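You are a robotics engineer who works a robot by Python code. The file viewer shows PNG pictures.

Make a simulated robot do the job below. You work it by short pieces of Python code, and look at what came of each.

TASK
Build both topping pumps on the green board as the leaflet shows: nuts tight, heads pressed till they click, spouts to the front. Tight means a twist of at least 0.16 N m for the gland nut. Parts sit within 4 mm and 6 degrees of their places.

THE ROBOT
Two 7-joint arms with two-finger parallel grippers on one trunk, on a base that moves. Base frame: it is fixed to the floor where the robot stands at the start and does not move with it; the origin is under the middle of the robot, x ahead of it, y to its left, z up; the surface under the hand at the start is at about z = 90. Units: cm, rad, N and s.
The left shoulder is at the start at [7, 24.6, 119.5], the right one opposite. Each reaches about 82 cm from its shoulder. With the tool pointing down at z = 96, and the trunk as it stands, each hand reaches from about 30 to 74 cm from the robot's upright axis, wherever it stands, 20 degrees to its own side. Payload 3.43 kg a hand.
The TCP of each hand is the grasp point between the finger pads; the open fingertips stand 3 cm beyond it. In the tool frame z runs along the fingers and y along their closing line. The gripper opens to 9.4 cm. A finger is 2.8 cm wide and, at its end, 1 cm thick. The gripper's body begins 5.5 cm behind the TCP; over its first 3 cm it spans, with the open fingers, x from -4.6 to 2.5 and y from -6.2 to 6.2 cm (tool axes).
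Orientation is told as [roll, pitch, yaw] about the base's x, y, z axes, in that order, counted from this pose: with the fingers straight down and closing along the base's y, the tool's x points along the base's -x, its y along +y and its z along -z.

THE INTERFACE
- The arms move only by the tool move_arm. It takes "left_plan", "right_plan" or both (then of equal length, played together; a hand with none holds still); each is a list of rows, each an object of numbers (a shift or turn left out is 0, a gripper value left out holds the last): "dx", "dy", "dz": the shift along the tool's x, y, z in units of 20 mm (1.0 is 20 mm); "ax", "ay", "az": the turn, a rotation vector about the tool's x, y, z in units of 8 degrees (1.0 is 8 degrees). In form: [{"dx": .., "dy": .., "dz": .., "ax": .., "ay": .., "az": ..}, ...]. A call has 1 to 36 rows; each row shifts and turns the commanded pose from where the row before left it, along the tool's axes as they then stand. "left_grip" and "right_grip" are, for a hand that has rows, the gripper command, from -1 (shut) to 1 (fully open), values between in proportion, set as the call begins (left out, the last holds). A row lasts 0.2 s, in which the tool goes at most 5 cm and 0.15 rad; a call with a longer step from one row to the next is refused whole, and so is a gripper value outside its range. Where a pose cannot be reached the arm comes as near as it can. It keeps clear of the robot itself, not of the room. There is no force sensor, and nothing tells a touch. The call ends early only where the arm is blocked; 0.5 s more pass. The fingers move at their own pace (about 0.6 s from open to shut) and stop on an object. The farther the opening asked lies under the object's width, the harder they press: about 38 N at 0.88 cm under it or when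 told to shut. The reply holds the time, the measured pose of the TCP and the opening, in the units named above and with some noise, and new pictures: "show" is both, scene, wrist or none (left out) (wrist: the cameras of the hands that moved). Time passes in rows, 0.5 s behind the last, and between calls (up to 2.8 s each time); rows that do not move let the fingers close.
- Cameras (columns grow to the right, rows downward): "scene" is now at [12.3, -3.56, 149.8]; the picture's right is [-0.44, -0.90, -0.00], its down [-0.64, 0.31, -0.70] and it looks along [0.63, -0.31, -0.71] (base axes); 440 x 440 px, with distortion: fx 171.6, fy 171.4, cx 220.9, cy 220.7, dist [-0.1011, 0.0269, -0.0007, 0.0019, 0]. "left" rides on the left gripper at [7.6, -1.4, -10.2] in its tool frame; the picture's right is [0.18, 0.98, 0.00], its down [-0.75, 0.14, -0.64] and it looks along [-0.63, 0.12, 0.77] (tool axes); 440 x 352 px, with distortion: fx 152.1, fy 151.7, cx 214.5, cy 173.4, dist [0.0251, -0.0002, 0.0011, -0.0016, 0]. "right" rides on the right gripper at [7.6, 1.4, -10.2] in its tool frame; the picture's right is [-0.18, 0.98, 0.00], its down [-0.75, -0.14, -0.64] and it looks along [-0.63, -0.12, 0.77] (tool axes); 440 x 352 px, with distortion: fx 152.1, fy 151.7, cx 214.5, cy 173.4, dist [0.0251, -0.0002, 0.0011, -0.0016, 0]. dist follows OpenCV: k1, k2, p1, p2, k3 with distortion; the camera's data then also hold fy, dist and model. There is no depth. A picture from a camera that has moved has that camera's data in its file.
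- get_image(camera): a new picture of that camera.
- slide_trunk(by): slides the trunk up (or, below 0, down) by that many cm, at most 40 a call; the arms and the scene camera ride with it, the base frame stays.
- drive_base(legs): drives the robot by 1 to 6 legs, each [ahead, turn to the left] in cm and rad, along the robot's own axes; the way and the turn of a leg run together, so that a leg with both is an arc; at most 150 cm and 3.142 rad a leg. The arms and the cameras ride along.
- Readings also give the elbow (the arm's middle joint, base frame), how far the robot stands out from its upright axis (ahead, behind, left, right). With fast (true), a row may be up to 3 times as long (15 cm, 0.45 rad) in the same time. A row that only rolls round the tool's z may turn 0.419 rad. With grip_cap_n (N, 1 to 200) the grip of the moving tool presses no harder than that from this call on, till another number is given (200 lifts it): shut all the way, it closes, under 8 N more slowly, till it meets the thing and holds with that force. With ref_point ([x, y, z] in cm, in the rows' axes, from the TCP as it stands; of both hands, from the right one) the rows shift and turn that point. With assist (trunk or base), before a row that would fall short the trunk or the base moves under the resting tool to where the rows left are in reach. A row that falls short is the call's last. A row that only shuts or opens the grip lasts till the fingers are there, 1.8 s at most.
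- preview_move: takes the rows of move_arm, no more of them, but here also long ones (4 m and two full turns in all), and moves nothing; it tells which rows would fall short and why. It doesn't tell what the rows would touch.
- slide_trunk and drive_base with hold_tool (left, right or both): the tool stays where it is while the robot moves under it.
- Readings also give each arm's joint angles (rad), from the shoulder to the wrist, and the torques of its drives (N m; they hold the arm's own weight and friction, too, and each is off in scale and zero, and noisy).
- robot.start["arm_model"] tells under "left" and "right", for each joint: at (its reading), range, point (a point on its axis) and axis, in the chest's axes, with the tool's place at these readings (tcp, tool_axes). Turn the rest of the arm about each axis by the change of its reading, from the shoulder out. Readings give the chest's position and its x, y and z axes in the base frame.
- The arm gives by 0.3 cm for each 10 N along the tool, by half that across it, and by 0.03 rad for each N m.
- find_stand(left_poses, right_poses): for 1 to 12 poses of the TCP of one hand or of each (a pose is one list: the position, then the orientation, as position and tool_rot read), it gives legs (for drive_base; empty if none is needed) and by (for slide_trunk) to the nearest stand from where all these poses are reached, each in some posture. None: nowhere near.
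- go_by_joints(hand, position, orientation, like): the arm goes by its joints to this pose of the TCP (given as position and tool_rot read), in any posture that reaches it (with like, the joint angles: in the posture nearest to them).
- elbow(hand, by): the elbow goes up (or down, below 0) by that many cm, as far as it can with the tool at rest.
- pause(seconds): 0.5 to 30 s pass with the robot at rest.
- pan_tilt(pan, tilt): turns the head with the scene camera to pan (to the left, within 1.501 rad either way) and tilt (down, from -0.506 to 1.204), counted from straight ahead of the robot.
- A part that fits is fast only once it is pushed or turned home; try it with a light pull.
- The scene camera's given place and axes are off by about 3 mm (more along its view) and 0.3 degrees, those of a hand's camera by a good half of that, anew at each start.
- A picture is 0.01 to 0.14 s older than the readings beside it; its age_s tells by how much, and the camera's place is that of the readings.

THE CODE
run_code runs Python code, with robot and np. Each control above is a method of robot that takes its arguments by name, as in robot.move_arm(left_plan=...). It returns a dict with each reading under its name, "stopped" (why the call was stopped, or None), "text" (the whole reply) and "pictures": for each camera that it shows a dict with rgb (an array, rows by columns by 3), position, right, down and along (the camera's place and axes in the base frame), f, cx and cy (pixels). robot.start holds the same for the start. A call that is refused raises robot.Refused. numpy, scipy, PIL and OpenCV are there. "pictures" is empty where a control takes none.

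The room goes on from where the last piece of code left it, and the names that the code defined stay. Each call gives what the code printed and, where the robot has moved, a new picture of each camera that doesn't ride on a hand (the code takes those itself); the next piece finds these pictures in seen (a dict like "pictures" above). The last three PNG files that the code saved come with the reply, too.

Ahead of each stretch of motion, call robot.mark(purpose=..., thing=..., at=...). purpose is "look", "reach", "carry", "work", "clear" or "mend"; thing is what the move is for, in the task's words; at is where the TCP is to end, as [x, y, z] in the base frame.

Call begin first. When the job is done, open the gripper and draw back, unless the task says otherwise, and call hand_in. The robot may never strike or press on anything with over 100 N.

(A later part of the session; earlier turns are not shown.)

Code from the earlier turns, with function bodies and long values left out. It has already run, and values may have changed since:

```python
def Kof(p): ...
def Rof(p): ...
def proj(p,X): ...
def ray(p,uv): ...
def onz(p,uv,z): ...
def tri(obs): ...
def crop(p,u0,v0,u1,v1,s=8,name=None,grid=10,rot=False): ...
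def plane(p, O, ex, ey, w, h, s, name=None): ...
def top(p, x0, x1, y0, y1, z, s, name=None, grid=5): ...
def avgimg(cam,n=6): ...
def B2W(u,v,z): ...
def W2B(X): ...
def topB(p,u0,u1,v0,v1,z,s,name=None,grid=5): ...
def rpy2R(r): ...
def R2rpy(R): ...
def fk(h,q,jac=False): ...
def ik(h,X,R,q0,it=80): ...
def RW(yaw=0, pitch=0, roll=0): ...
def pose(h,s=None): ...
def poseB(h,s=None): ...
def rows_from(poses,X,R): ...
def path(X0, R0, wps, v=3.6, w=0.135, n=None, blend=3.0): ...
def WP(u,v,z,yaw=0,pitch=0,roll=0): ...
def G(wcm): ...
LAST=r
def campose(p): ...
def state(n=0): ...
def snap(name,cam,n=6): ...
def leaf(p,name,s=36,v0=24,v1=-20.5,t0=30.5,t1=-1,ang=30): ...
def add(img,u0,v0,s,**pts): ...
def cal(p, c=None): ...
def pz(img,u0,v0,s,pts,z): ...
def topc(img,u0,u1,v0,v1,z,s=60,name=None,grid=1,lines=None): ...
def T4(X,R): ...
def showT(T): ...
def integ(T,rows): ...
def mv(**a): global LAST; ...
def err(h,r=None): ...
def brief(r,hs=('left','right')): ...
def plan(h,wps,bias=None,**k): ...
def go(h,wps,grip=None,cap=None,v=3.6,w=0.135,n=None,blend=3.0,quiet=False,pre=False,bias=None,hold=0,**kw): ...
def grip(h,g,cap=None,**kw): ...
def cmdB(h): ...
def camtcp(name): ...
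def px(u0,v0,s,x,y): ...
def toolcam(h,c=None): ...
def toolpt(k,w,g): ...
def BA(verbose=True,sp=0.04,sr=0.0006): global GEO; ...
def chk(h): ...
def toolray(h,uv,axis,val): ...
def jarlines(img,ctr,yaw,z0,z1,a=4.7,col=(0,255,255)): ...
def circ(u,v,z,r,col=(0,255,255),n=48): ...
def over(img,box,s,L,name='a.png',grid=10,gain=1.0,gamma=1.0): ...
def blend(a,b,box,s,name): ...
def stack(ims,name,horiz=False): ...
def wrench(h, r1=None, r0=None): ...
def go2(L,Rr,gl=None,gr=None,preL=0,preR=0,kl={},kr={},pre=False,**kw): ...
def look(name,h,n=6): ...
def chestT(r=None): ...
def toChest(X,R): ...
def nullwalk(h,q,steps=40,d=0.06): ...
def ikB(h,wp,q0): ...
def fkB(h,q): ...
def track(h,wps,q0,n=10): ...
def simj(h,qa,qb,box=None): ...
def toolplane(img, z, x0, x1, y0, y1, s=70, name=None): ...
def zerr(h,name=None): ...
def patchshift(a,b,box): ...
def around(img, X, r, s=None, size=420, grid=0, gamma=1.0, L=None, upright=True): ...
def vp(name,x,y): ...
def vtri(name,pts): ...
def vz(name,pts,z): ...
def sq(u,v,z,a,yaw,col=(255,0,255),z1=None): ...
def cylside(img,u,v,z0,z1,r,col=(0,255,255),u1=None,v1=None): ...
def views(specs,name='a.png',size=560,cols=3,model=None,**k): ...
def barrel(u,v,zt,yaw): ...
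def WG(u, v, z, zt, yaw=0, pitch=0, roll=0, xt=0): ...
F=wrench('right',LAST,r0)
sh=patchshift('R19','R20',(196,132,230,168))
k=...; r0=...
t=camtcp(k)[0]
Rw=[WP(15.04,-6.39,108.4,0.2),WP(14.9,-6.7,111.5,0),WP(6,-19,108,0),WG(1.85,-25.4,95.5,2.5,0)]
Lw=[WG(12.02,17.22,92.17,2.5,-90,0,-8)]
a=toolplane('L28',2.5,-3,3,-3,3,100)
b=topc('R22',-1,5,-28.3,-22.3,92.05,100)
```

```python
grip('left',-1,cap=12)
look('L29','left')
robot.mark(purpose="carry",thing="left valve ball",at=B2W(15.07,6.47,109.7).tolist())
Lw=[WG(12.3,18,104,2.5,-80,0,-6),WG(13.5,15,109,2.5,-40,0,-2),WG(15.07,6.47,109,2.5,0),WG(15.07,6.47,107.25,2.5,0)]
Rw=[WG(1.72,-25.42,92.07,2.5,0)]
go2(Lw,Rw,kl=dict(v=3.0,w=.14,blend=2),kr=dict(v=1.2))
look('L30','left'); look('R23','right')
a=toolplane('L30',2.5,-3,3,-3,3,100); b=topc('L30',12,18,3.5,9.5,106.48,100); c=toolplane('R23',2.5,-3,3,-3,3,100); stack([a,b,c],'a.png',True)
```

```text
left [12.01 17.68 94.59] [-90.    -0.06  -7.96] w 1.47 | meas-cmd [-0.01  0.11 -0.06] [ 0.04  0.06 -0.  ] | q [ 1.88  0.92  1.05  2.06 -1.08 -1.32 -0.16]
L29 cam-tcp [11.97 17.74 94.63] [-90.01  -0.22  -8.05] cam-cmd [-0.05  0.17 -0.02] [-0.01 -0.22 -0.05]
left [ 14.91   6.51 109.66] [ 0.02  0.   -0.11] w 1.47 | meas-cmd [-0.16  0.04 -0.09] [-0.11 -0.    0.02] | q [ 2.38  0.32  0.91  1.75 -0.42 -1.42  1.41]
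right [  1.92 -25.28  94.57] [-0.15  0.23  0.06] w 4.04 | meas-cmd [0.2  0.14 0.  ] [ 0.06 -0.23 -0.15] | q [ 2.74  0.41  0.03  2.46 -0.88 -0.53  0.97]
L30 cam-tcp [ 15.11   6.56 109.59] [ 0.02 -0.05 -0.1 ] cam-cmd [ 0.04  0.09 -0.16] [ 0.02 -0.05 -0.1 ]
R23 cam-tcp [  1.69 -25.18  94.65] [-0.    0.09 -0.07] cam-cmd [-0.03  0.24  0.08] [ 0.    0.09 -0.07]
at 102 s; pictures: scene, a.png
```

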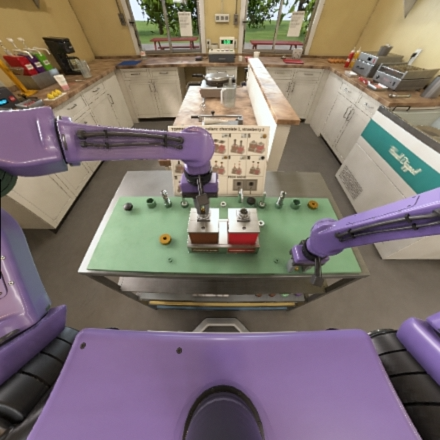

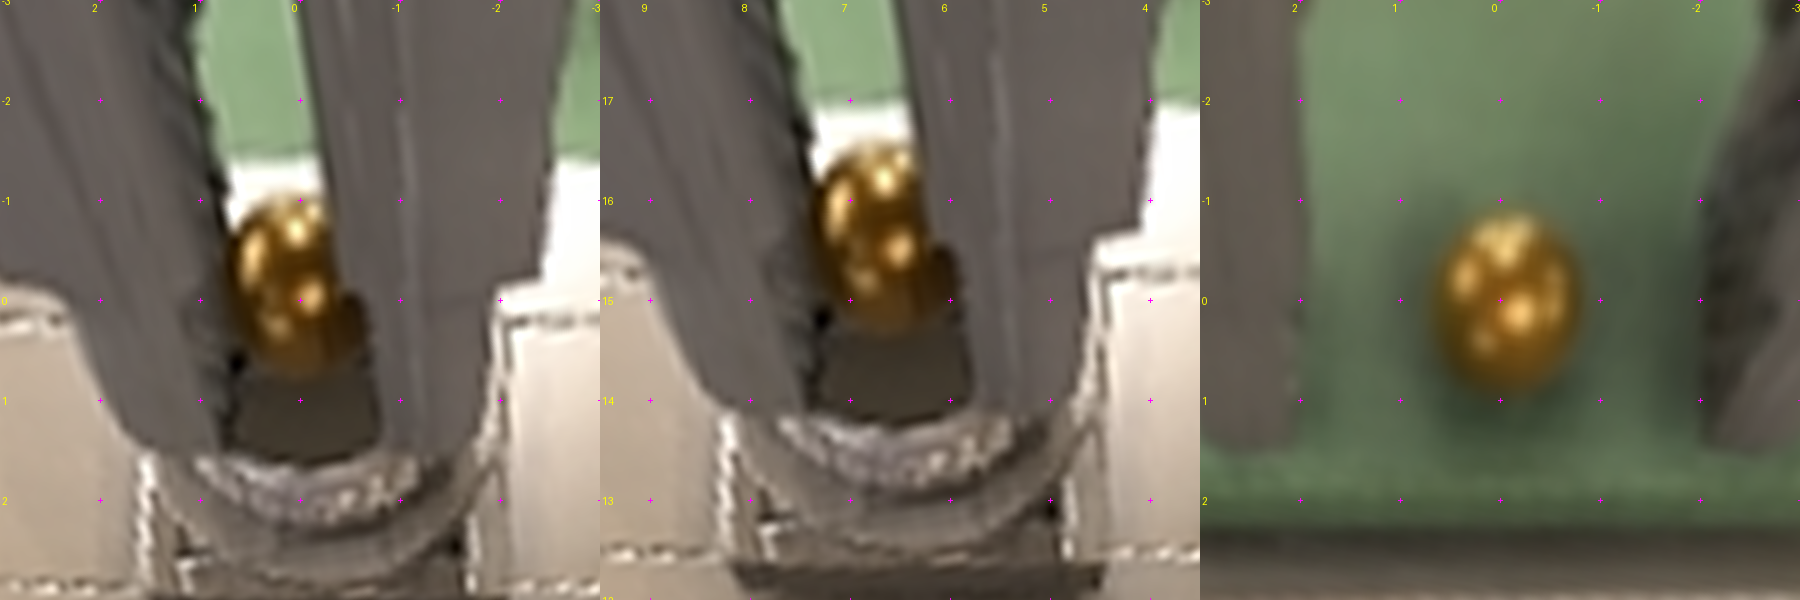

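```python
robot.mark(purpose="clear",thing="left valve ball",at=B2W(15.07,6.47,109.7).tolist())
grip('left',G(4.0))
look('L31','left')
a=topc('L31',11,19,2.5,10.5,106.48,80); a.save('c.png')
views([(k,(30.8,24.5,95.5),5) for k in ['L19','L6','L5','R7','R11','L20']],'a.png')
views([(k,(30.8,17.1,95.5),5) for k in ['L19','L4','L27','R7','R11','L20']],'b.png')
```

```text
left [ 14.92   6.51 109.64] [ 0.02  0.   -0.11] w 3.95 | meas-cmd [-0.15  0.04 -0.11] [-0.11 -0.    0.02] | q [ 2.38  0.33  0.91  1.75 -0.42 -1.42  1.41]
L31 cam-tcp [ 15.13   6.55 109.57] [ 0.02 -0.06 -0.1 ] cam-cmd [ 0.06  0.08 -0.18] [ 0.02 -0.06 -0.1 ]
at 103 s; pictures: scene, c.png, a.png, b.png
```

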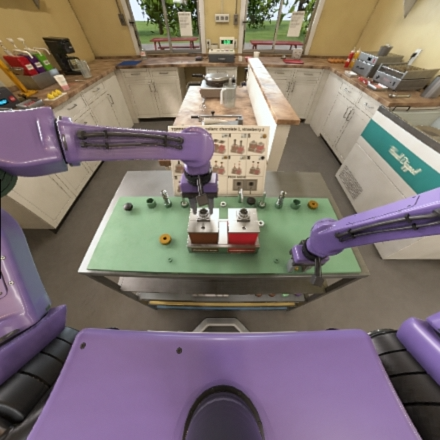

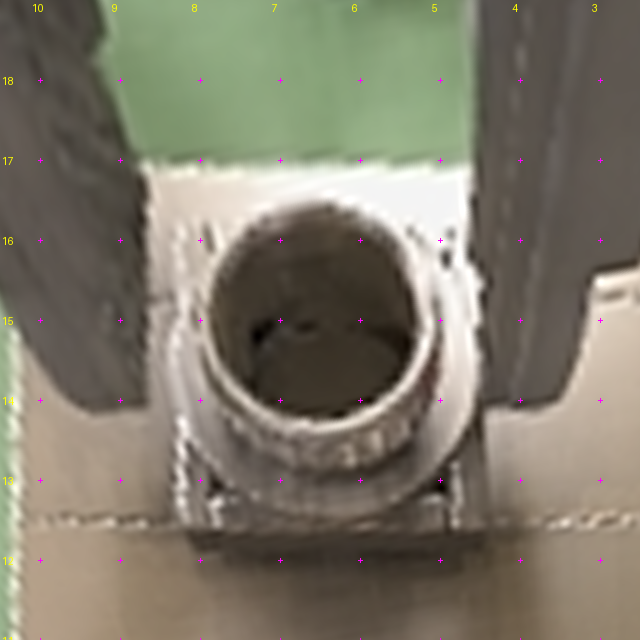

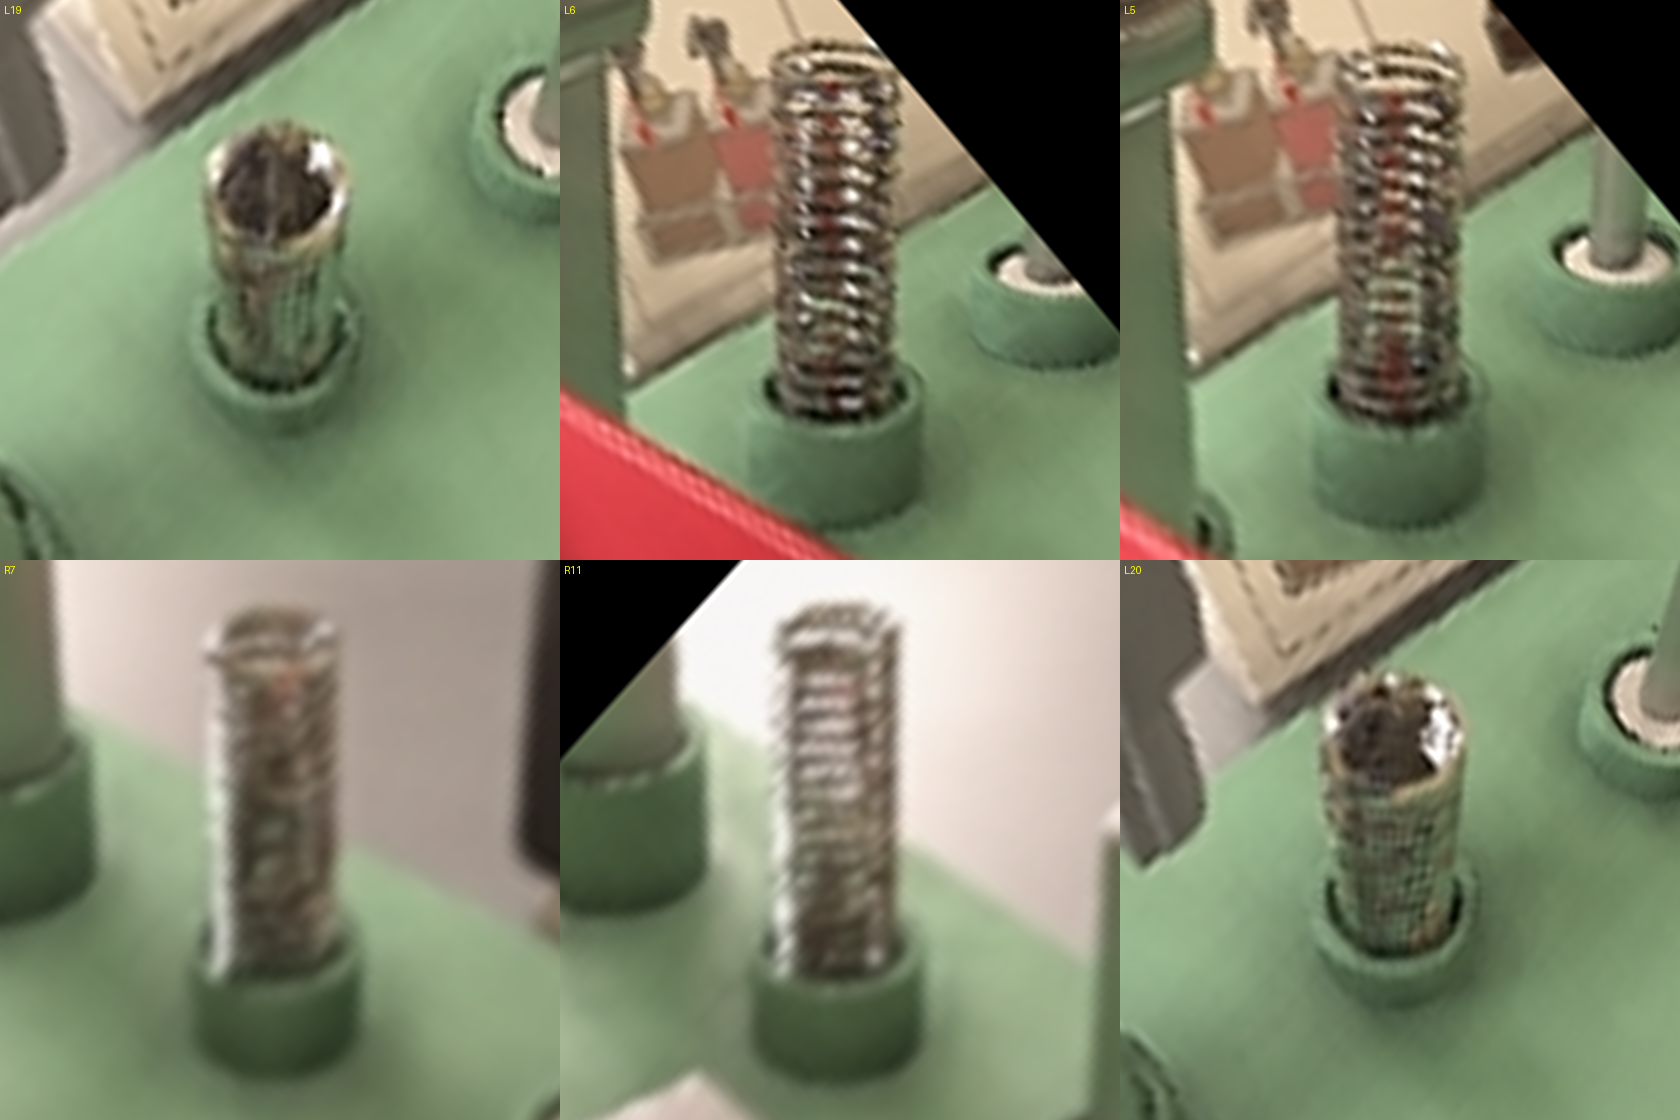

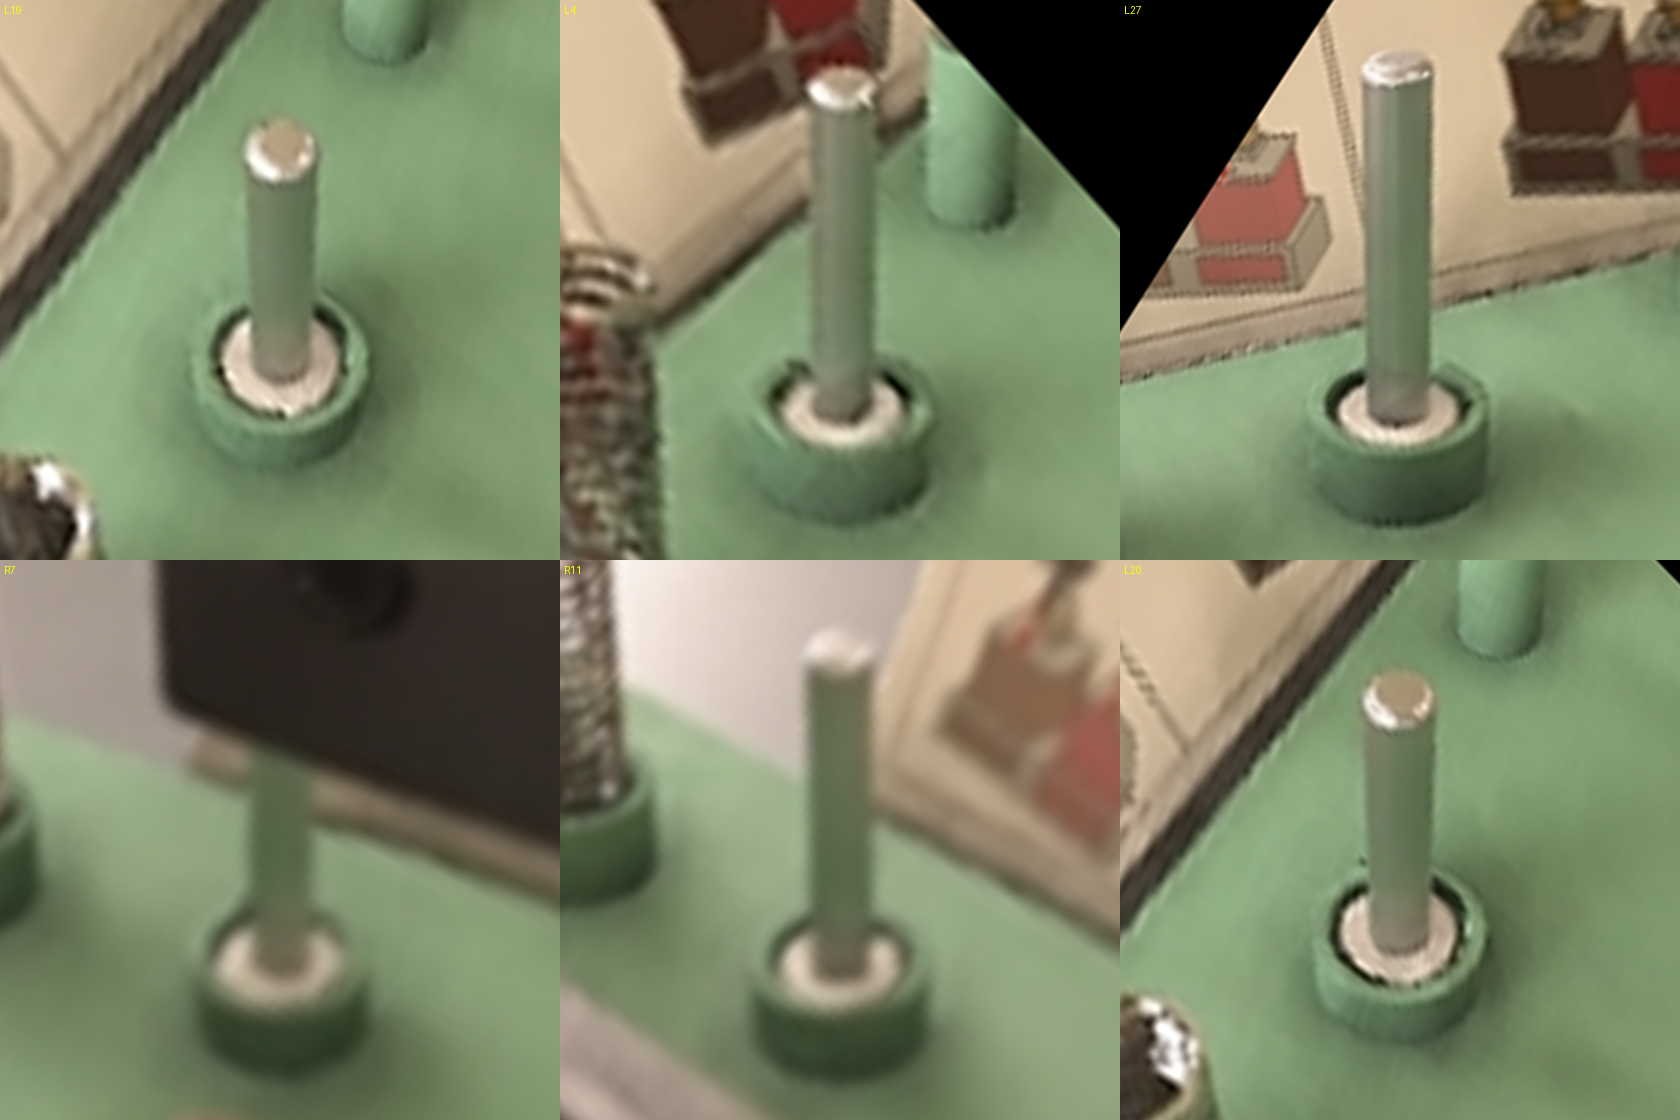

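```python
print('spring top',vtri('a.png',[(277,188),(835,65),(1399,70),(272,632),(838,628),(1393,733)]))
print('spring cup top',vtri('a.png',[(278,338),(836,392),(1399,397),(1399,915)]))
print('rod top',vtri('b.png',[(281,145),(840,84),(1398,65),(839,648),(1400,693)]))
print('piston top',vtri('b.png',[(280,362),(842,413),(1398,414),(279,967),(840,969),(1399,935)]))
views([(k,(30.8,-24.3,95.5),5) for k in ['R14','R15','L7']]+[(k,(30.8,-16.9,95.5),5) for k in ['R14','R2','L22']],'a.png')
```

```text
spring top (array([30.77, 24.64, 99.66]), array([0.4, 0.7, 0.4, 0.6, 0.6, 0.4]))
spring cup top (array([30.5 , 24.86, 93.37]), array([0.7, 0.8, 0.6, 1.1]))
rod top (array([30.78, 17.13, 99.51]), array([0.3, 0.1, 0.7, 0.2, 0.5]))
piston top (array([30.79, 17.11, 92.52]), array([0.1, 0.3, 1.1, 0.5, 0.1, 0.7]))
at 103 s; pictures: a.png
```

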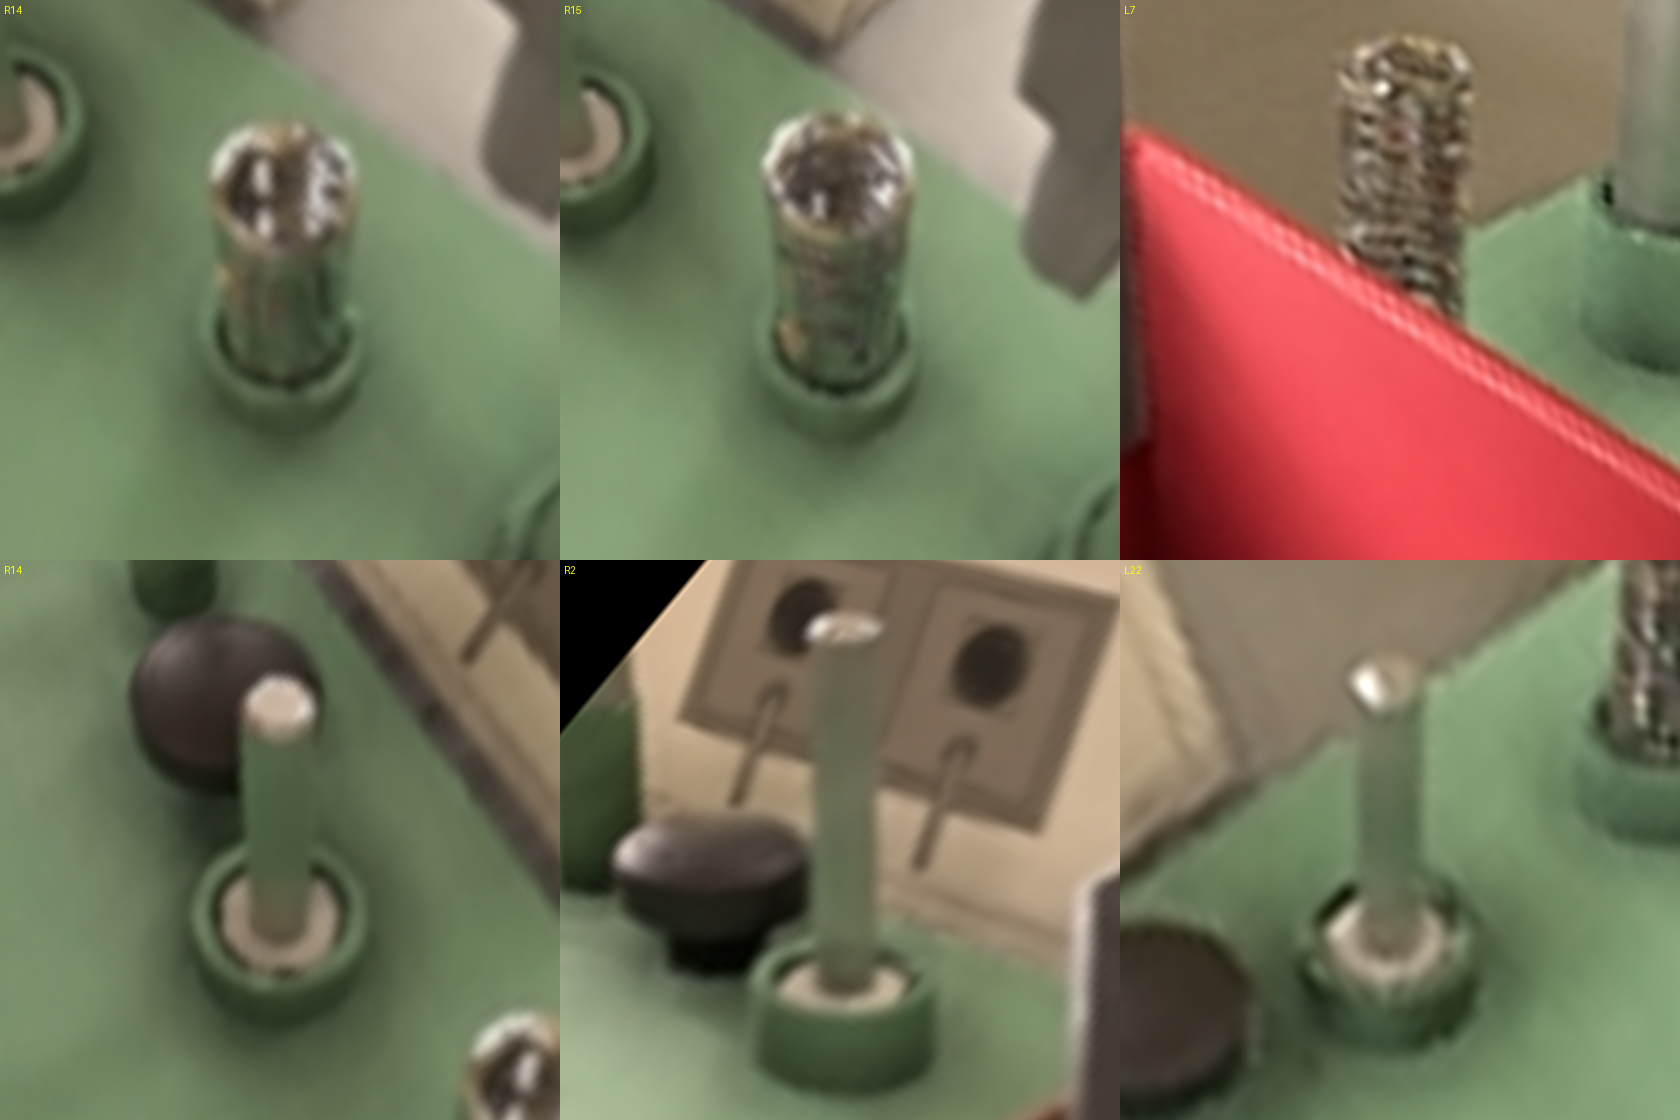

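```python
print('spring R top',vtri('a.png',[(284,185),(838,170),(1406,66)]))
print('rod R top',vtri('a.png',[(280,703),(843,626),(1388,680)]))
robot.mark(purpose="reach",thing="right valve ball",at=B2W(1.72,-25.42,94.6).tolist())
grip('right',-1,cap=12)
look('R24','right')
robot.mark(purpose="carry",thing="right valve ball (left hand goes to the left spring)",at=B2W(15.05,-6.39,109.6).tolist())
Rw=[WG(2.5,-24.5,96,2.5),WG(11,-15,109,2.5),WG(15.05,-6.39,109,2.5),WG(15.05,-6.39,107.1,2.5)]
Lw=[WP(15.5,7,111.5),WP(24,17,110),WP(30.75,24.6,105),WP(30.75,24.6,101.45)]
go2(Lw,Rw,kl=dict(v=3.0,blend=2),kr=dict(v=3,blend=2))
look('L32','left'); look('R25','right')
a=toolplane('R25',2.5,-3,3,-3,3,100); b=topc('R25',12,18,-9.3,-3.3,106.55,100); c=toolplane('L32',1.7,-3,3,-3,3,100); stack([a,b,c],'a.png',True)
```

```text
spring R top (array([ 30.72, -24.39,  99.78]), array([0.4, 0.5, 0.2]))
rod R top (array([ 30.93, -16.81,  99.43]), array([0.7, 0.4, 0.3]))
right [  1.84 -25.28  94.68] [-0.15  0.17  0.06] w 1.48 | meas-cmd [0.12 0.14 0.11] [ 0.06 -0.17 -0.15] | q [ 2.74  0.41  0.02  2.46 -0.87 -0.53  0.96]
R24 cam-tcp [  1.86 -25.19  94.71] [-0.08  0.08  0.1 ] cam-cmd [0.14 0.23 0.14] [-0.08  0.08  0.1 ]
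left [ 30.63  24.62 101.35] [ 0.02  0.   -0.11] w 3.95 | meas-cmd [-0.12  0.02 -0.1 ] [-0.11 -0.    0.02] | q [ 1.99  0.48  0.83  1.17 -0.56 -1.51  0.89]
right [ 15.14  -6.32 109.78] [-0.04  0.17  0.06] w 1.48 | meas-cmd [0.09 0.07 0.18] [ 0.06 -0.17 -0.04] | q [ 2.63  0.1   0.6   1.77 -0.09 -1.2   1.07]
L32 cam-tcp [ 30.76  24.65 101.39] [ 0.08  0.09 -0.02] cam-cmd [ 0.01  0.05 -0.06] [ 0.08  0.09 -0.02]
R25 cam-tcp [ 15.01  -6.18 109.71] [ 0.01 -0.02 -0.08] cam-cmd [-0.04  0.21  0.11] [ 0.01 -0.02 -0.08]
at 108 s; pictures: scene, a.png
```

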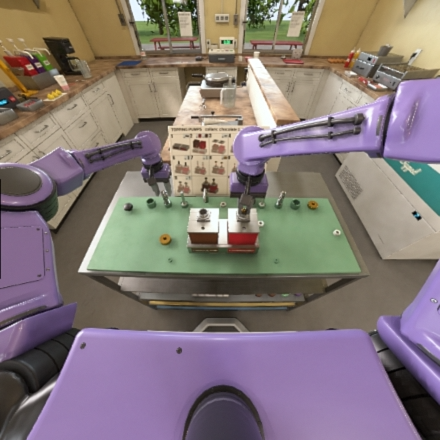

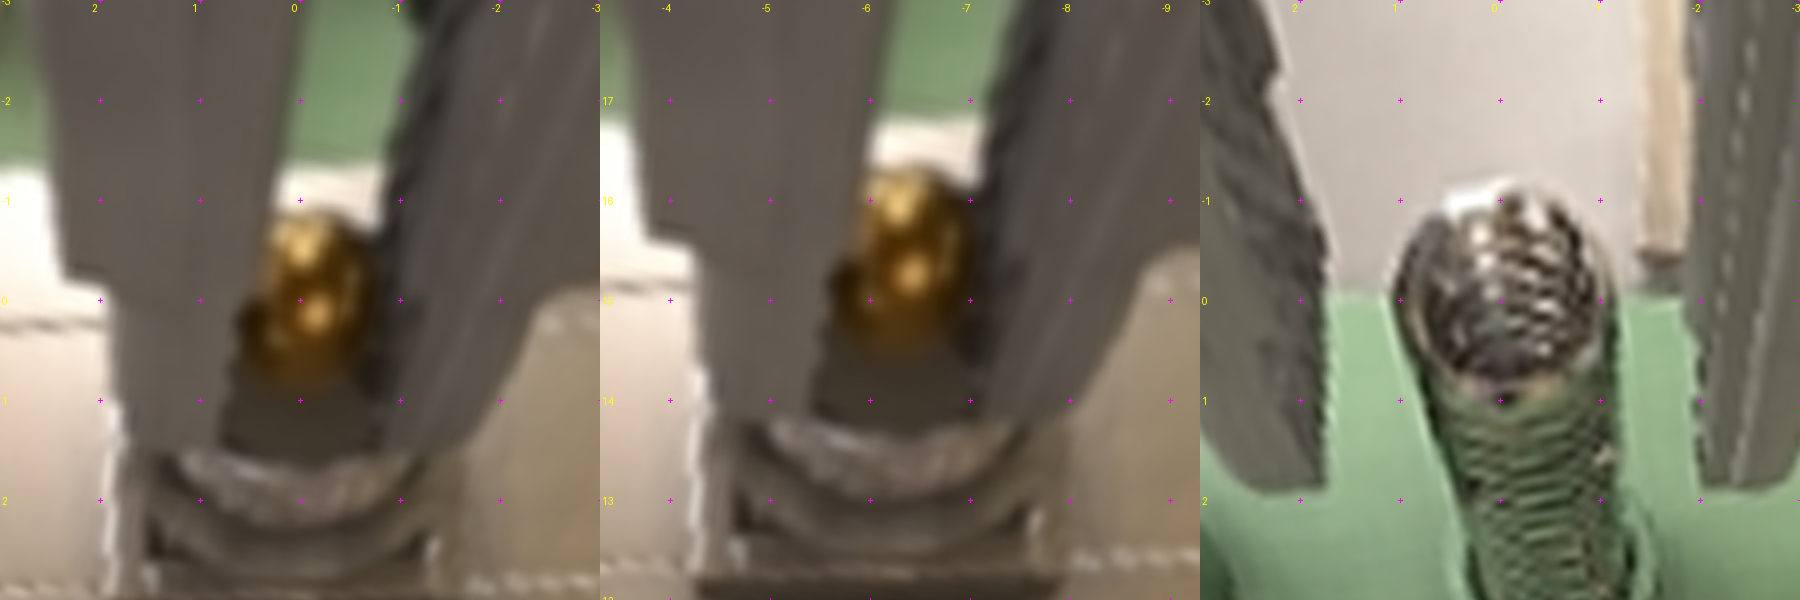

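```python
robot.mark(purpose="clear",thing="right valve ball (left hand grips the left spring)",at=B2W(15.05,-6.39,109.6).tolist())
r=mv(left_plan=[dict(dx=0.)],right_plan=[dict(dx=0.)],left_grip=-1,right_grip=G(4.0),grip_cap_n=14); brief(r)
look('L33','left'); look('R26','right')
a=topc('R26',11,19,-10.3,-2.3,106.55,80); c=toolplane('L33',1.7,-3,3,-3,3,100); stack([a,c],'a.png',True)
```

```text
left [ 30.64  24.64 101.32] [ 0.02  0.   -0.11] w 2.24 | meas-cmd [-0.11  0.04 -0.13] [-0.11 -0.    0.02] | q [ 1.99  0.48  0.83  1.17 -0.55 -1.51  0.89]
right [ 15.06  -6.21 109.64] [-0.04  0.17  0.06] w 3.99 | meas-cmd [0.01 0.18 0.04] [ 0.06 -0.17 -0.04] | q [ 2.63  0.11  0.6   1.77 -0.09 -1.2   1.07]
L33 cam-tcp [ 30.77  24.66 101.36] [ 0.11  0.02 -0.06] cam-cmd [ 0.02  0.06 -0.09] [ 0.11  0.02 -0.06]
R26 cam-tcp [ 14.93  -6.3  109.59] [-0.07  0.04  0.01] cam-cmd [-0.12  0.09 -0.01] [-0.07  0.04  0.01]
at 110 s; pictures: scene, a.png
```

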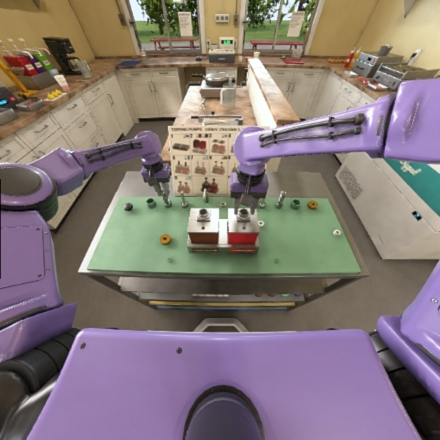

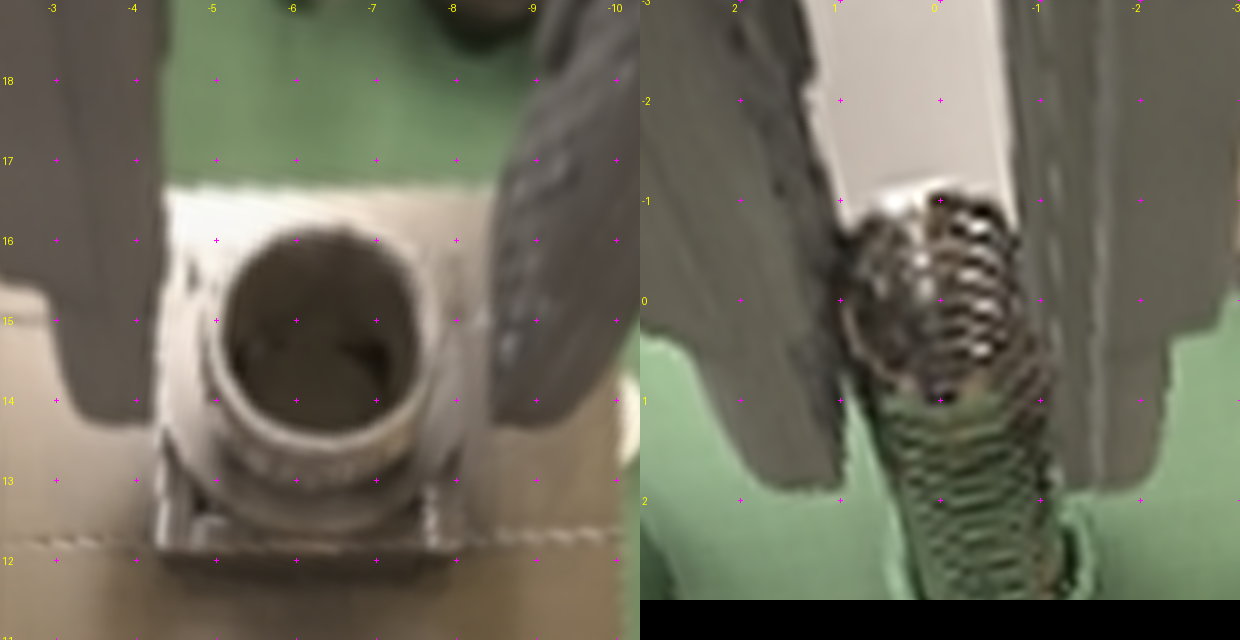

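```python
robot.mark(purpose="carry",thing="left spring (right hand goes to the right spring)",at=B2W(14.98,6.42,109.8).tolist())
Lw=[WP(30.75,24.6,106.5),WP(19.5,12,118),WP(14.98,6.42,118.6),WP(14.98,6.42,117.4)]
Rw=[WP(15.5,-7,111.5),WP(24,-17,110),WP(30.75,-24.5,105),WP(30.75,-24.5,101.35)]
go2(Lw,Rw,kl=dict(v=3.0,blend=2),kr=dict(v=3,blend=2))
look('L34','left'); look('R27','right')
print(patchshift('L33','L34',(200,132,230,165)))
a=toolplane('L34',10.15,-3,3,-3,3,100); b=topc('L34',12,18,3.5,9.5,106.48,100); c=toolplane('R27',1.7,-3,3,-3,3,100); stack([a,b,c],'a.png',True)
```

```text
left [ 14.95   6.52 117.16] [ 0.02 -0.06 -0.  ] w 2.24 | meas-cmd [-0.03  0.1  -0.24] [-0.    0.06  0.02] | q [ 2.5   0.32  0.94  1.65 -0.22 -1.63  1.42]
right [ 30.97 -24.65 101.47] [0.02 0.06 0.  ] w 3.99 | meas-cmd [ 0.22 -0.15  0.12] [ 0.   -0.06  0.02] | q [ 2.16  0.32  0.43  1.19 -0.23 -1.32  0.66]
L34 cam-tcp [ 15.05   6.7  117.32] [-0.04 -0.07  0.08] cam-cmd [ 0.07  0.28 -0.08] [-0.04 -0.07  0.08]
R27 cam-tcp [ 30.83 -24.24 101.4 ] [-0.12 -0.02 -0.09] cam-cmd [0.08 0.26 0.05] [-0.12 -0.02 -0.09]
(array([0.05, 0.44], dtype=float32), 0.699)
at 113 s; pictures: scene, a.png
```

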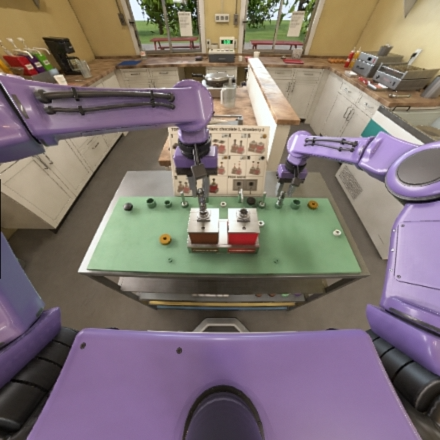

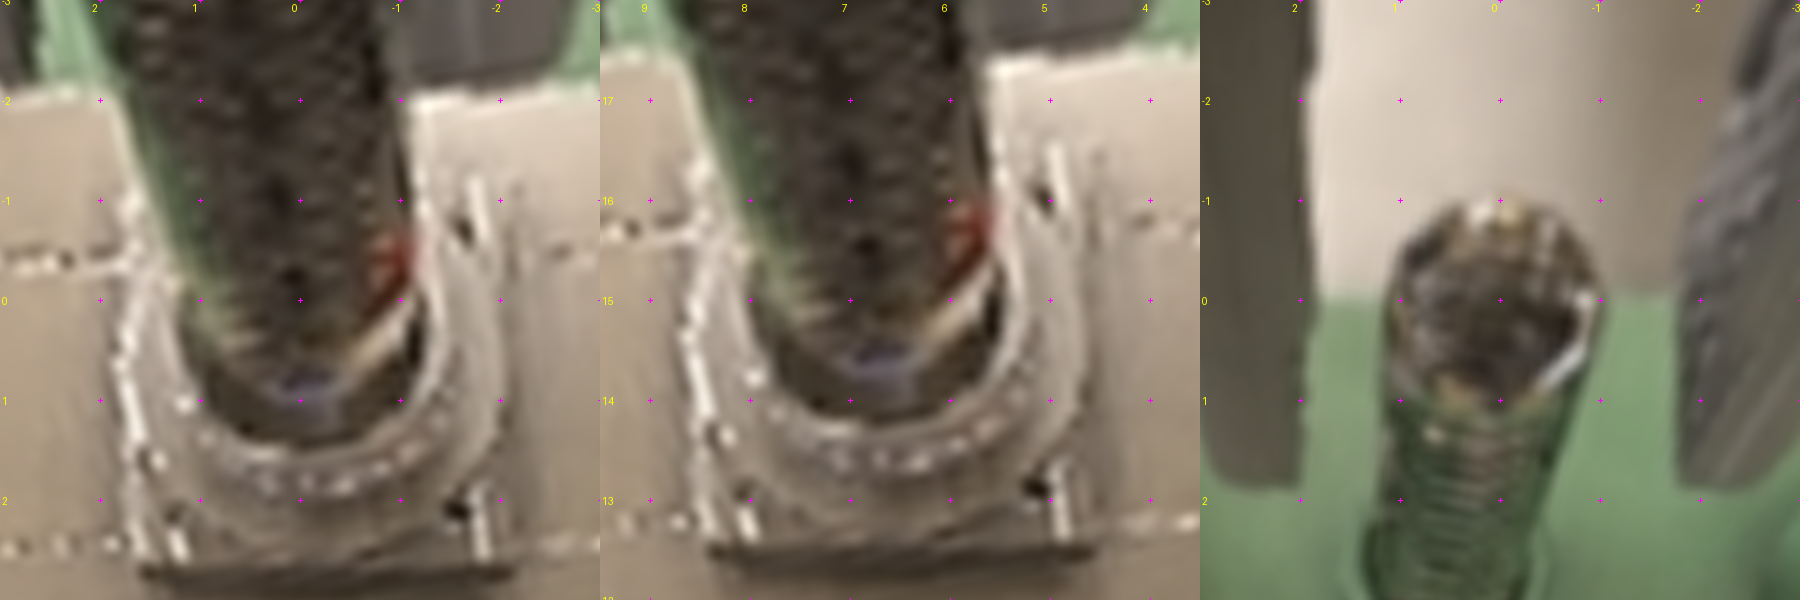

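```python
r0=LAST
go('left',[WP(14.94,6.42,116.9),WP(14.94,6.42,115.9)],n=3,blend=0)
look('L35','left'); F=wrench('left',LAST,r0); sh=patchshift('L34','L35',(203,135,227,162)); print(F,sh)
k='L35'
if zerr('left')<0.12 and abs(sh[0]).max()<0.6:
    r0=LAST
    go('left',[WP(14.97,6.42,109.85)],v=2.2)
    look('L36','left'); print(wrench('left',LAST,r0),patchshift('L34','L36',(203,135,227,162)))
    k='L36'
a=toolplane(k,1.7,-3,3,-3,3,100); b=toolplane('L34',1.7,-3,3,-3,3,100); stack([a,b],'a.png',True)
```

```text
left [ 14.95   6.57 115.81] [ 0.02 -0.06 -0.  ] w 2.24 | meas-cmd [ 0.01  0.15 -0.09] [-0.    0.06  0.02] | q [ 2.47  0.33  0.95  1.67 -0.26 -1.59  1.42]
L35 cam-tcp [ 14.94   6.41 115.85] [-0.09 -0.09  0.08] cam-cmd [ 0.   -0.01 -0.05] [-0.09 -0.09  0.08]
(array([-0. ,  0.8,  0.2]), array([-0.17,  0.08, -0.01])) (array([-0.08,  0.03], dtype=float32), 0.99)
left [ 14.94   6.42 109.76] [ 0.02 -0.06 -0.  ] w 2.24 | meas-cmd [-0.03 -0.   -0.09] [-0.    0.06  0.02] | q [ 2.39  0.32  0.91  1.75 -0.4  -1.43  1.41]
L36 cam-tcp [ 15.05   6.56 109.84] [ 0.05 -0.15  0.  ] cam-cmd [ 0.08  0.14 -0.01] [ 0.05 -0.15  0.  ]
(array([ 4. , -2.6, -0.7]), array([ 0.46,  0.77, -0.04])) (array([-0.07, -0.89], dtype=float32), 0.605)
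at 116 s; pictures: scene, a.png
```

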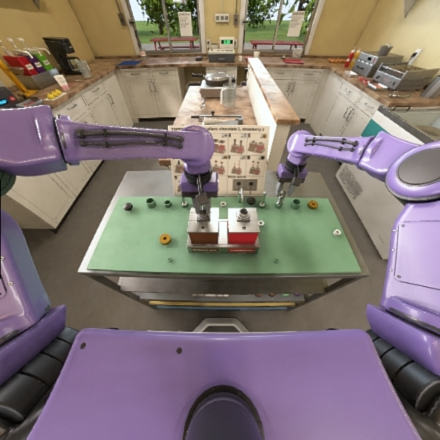

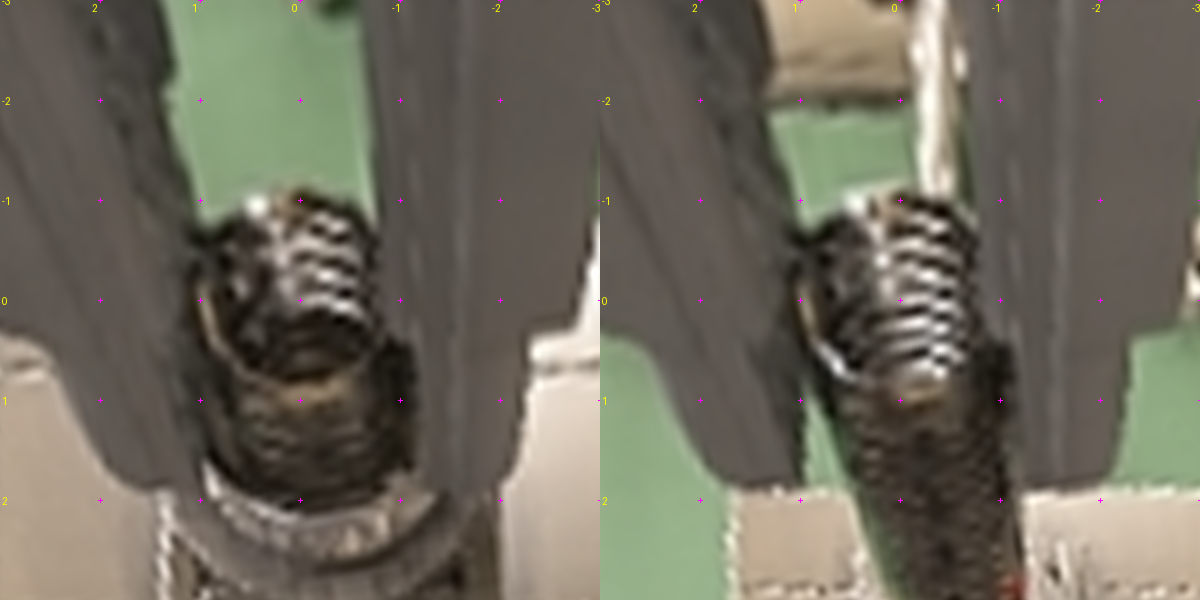

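```python
robot.mark(purpose="clear",thing="left spring (right hand grips the right spring)",at=B2W(14.97,6.42,109.85).tolist())
r=mv(left_plan=[dict(dx=0.)],right_plan=[dict(dx=0.)],left_grip=G(3.4),right_grip=-1,grip_cap_n=14); brief(r)
look('L37','left'); look('R28','right')
a=around('L37',(15.05,6.5,105.5),3,size=700,gamma=.6); c=toolplane('R28',1.7,-3,3,-3,3,100); stack([a,c],'a.png',True)
```

```text
left [ 14.94   6.43 109.74] [ 0.02 -0.06 -0.  ] w 3.44 | meas-cmd [-0.03  0.01 -0.11] [-0.    0.06  0.02] | q [ 2.39  0.32  0.9   1.75 -0.41 -1.43  1.41]
right [ 30.93 -24.69 101.45] [0.02 0.06 0.  ] w 2.21 | meas-cmd [ 0.18 -0.19  0.1 ] [ 0.   -0.06  0.02] | q [ 2.16  0.32  0.43  1.19 -0.22 -1.32  0.66]
L37 cam-tcp [ 15.06   6.57 109.82] [ 0.05 -0.14 -0.  ] cam-cmd [ 0.09  0.15 -0.03] [ 0.05 -0.14 -0.  ]
R28 cam-tcp [ 30.8  -24.28 101.37] [-0.12 -0.07 -0.06] cam-cmd [0.05 0.22 0.02] [-0.12 -0.07 -0.06]
at 118 s; pictures: scene, a.png
```

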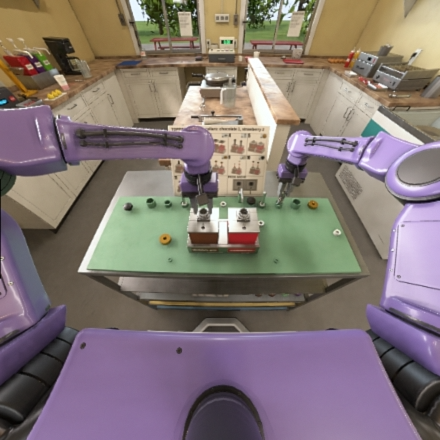

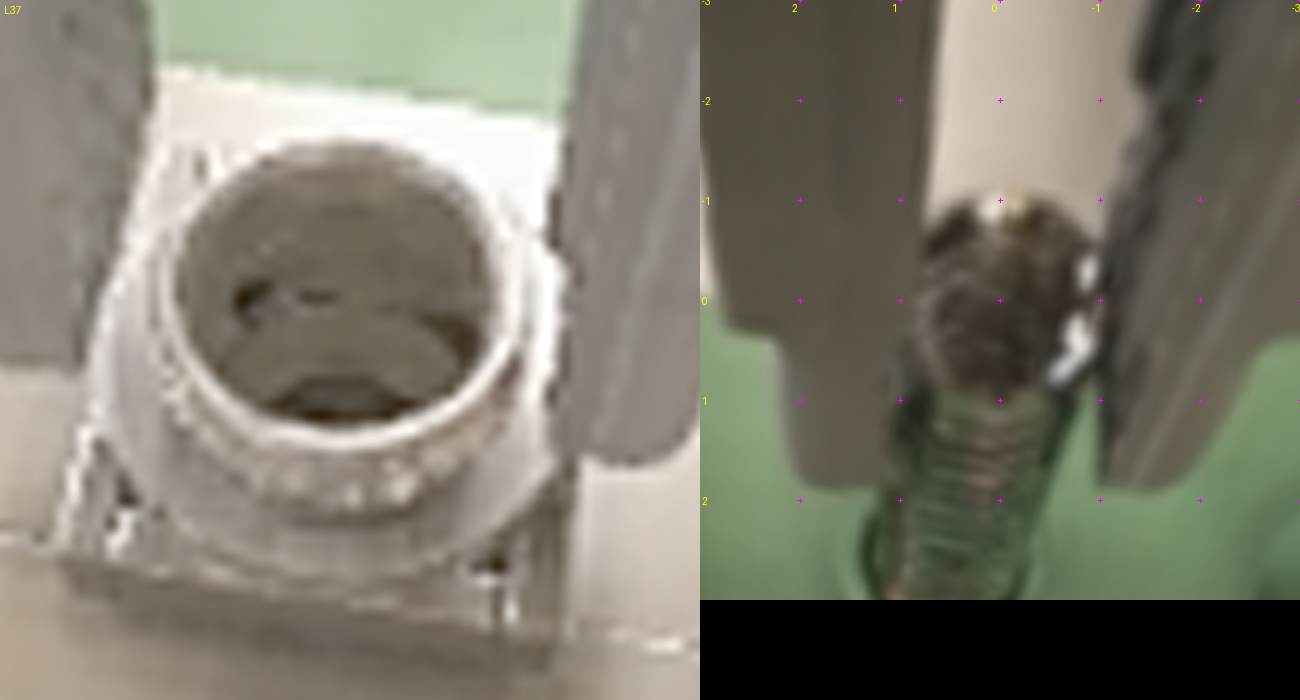

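```python
p=cal('L37'); g=a.info['geo']; Xv=g[1]+g[2]*345/g[4]+g[3]*376/g[4]; d=Xv-p['position']; cB=W2B(p['position']); dB=W2B(p['position']+d)-cB
t=(15.05+1.12-cB[0])/dB[0]; print('spring top z',cB+t*dB)
robot.mark(purpose="carry",thing="right spring (left hand goes to the left plunger)",at=B2W(15.02,-6.44,109.8).tolist())
Rw=[WP(30.75,-24.5,106.5),WP(19.5,-12,118),WP(15.02,-6.44,118.6),WP(15.02,-6.44,117.25)]
Lw=[WP(15.5,6.8,111.5),WP(25,13,110),WP(30.75,17.08,105),WP(30.75,17.08,100.3)]
go2(Lw,Rw,kl=dict(v=3.0,blend=2),kr=dict(v=3,blend=2))
look('L38','left'); look('R29','right')
print(patchshift('R28','R29',(200,132,230,165)))
a=toolplane('R29',10.15,-3,3,-3,3,100); b=topc('R29',12,18,-9.3,-3.3,106.55,100); c=toolplane('L38',camtcp('L38')[0][2]-99.5,-3,3,-3,3,100); stack([a,b,c],'a.png',True)
```

```text
spring top z [ 16.17         6.75142695 102.75266009]
left [ 30.67  17.16 100.25] [ 0.02 -0.06 -0.  ] w 3.44 | meas-cmd [-0.08  0.08 -0.05] [-0.    0.06  0.02] | q [ 1.97  0.31  0.83  1.13 -0.51 -1.47  0.98]
right [ 15.17  -6.29 117.38] [-0.1   0.06 -0.  ] w 2.21 | meas-cmd [0.15 0.15 0.13] [-0.   -0.06 -0.1 ] | q [ 2.74  0.13  0.62  1.67  0.06 -1.45  1.11]
L38 cam-tcp [ 30.76  17.19 100.26] [-0.01 -0.1   0.1 ] cam-cmd [ 0.01  0.11 -0.04] [-0.01 -0.1   0.1 ]
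R29 cam-tcp [ 15.05  -6.27 117.33] [-0.05 -0.04 -0.04] cam-cmd [0.03 0.17 0.08] [-0.05 -0.04 -0.04]
(array([-0.33, -0.24], dtype=float32), 0.632)
at 121 s; pictures: scene, a.png
```

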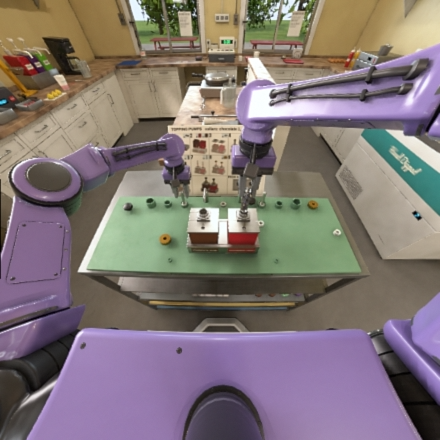

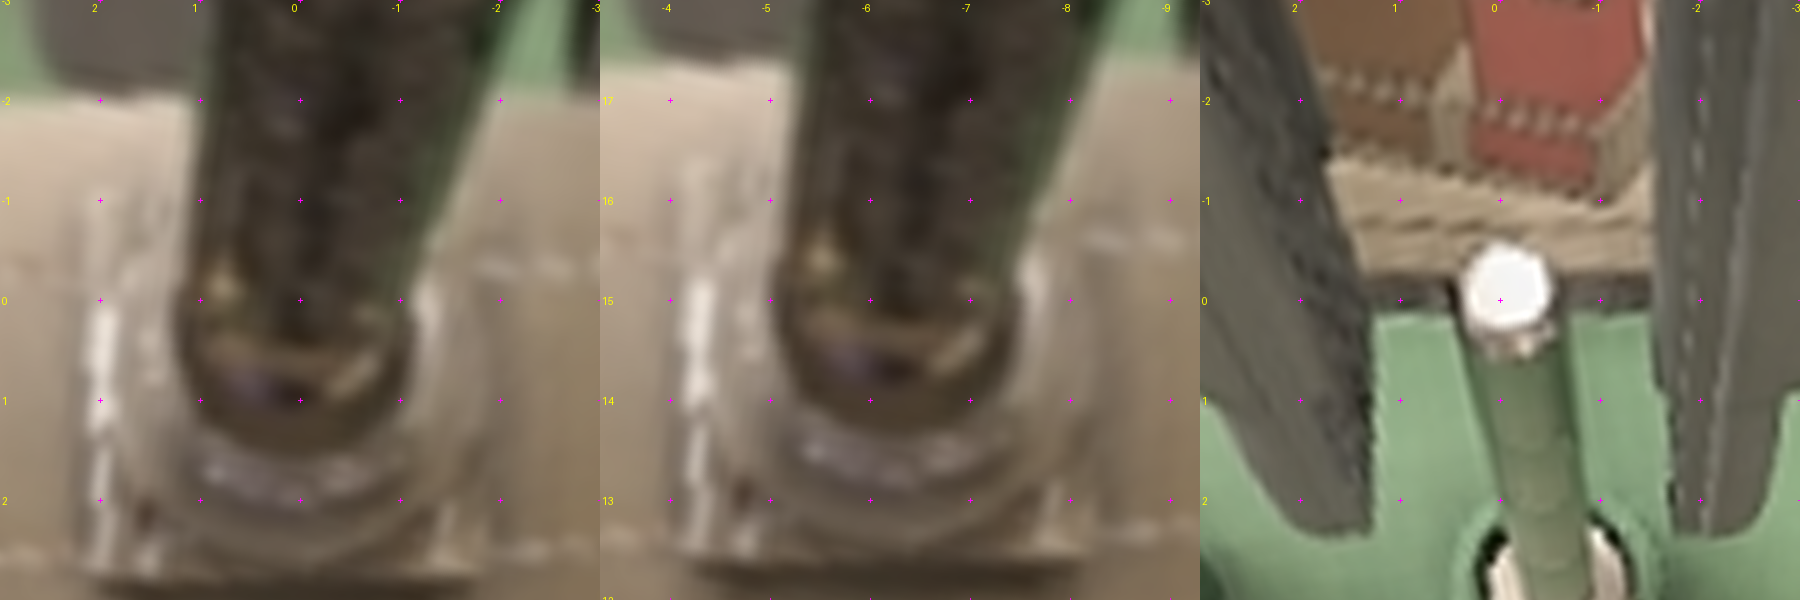

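```python
r0=LAST
go('right',[WP(14.93,-6.44,116.8),WP(14.93,-6.44,115.8)],n=3,blend=0)
look('R30','right'); F=wrench('right',LAST,r0); sh=patchshift('R29','R30',(200,135,224,162)); print(F,sh)
k='R30'
if zerr('right')<0.25 and abs(sh[0]).max()<0.6:
    r0=LAST
    go('right',[WP(14.97,-6.44,109.75)],v=2.2)
    look('R31','right'); print(wrench('right',LAST,r0),patchshift('R29','R31',(200,135,224,162)))
    k='R31'
a=toolplane(k,1.7,-3,3,-3,3,100); b=toolplane('R29',1.7,-3,3,-3,3,100); stack([a,b],'a.png',True)
```

```text
right [ 15.05  -6.34 115.86] [-0.1   0.06 -0.  ] w 2.21 | meas-cmd [0.12 0.1  0.06] [-0.   -0.06 -0.1 ] | q [ 2.71  0.14  0.63  1.7   0.02 -1.4   1.11]
R30 cam-tcp [ 15.03  -6.34 115.9 ] [-0.04  0.02 -0.02] cam-cmd [0.1 0.1 0.1] [-0.04  0.02 -0.02]
(array([ 2.5,  3.3, -0.2]), array([-0.55,  0.57, -0.01])) (array([ 0.07, -0.04], dtype=float32), 0.989)
right [ 15.09  -6.39 109.86] [0.02 0.06 0.  ] w 2.21 | meas-cmd [0.12 0.05 0.11] [ 0.   -0.06  0.02] | q [ 2.64  0.1   0.59  1.77 -0.08 -1.21  1.06]
R31 cam-tcp [ 14.93  -6.23 109.9 ] [ 0.04 -0.07  0.06] cam-cmd [-0.04  0.21  0.15] [ 0.04 -0.07  0.06]
(array([ 1.6, -0.6,  0.6]), array([0.15, 0.29, 0.03])) (array([ 0.42, -0.28], dtype=float32), 0.606)
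at 123 s; pictures: scene, a.png
```

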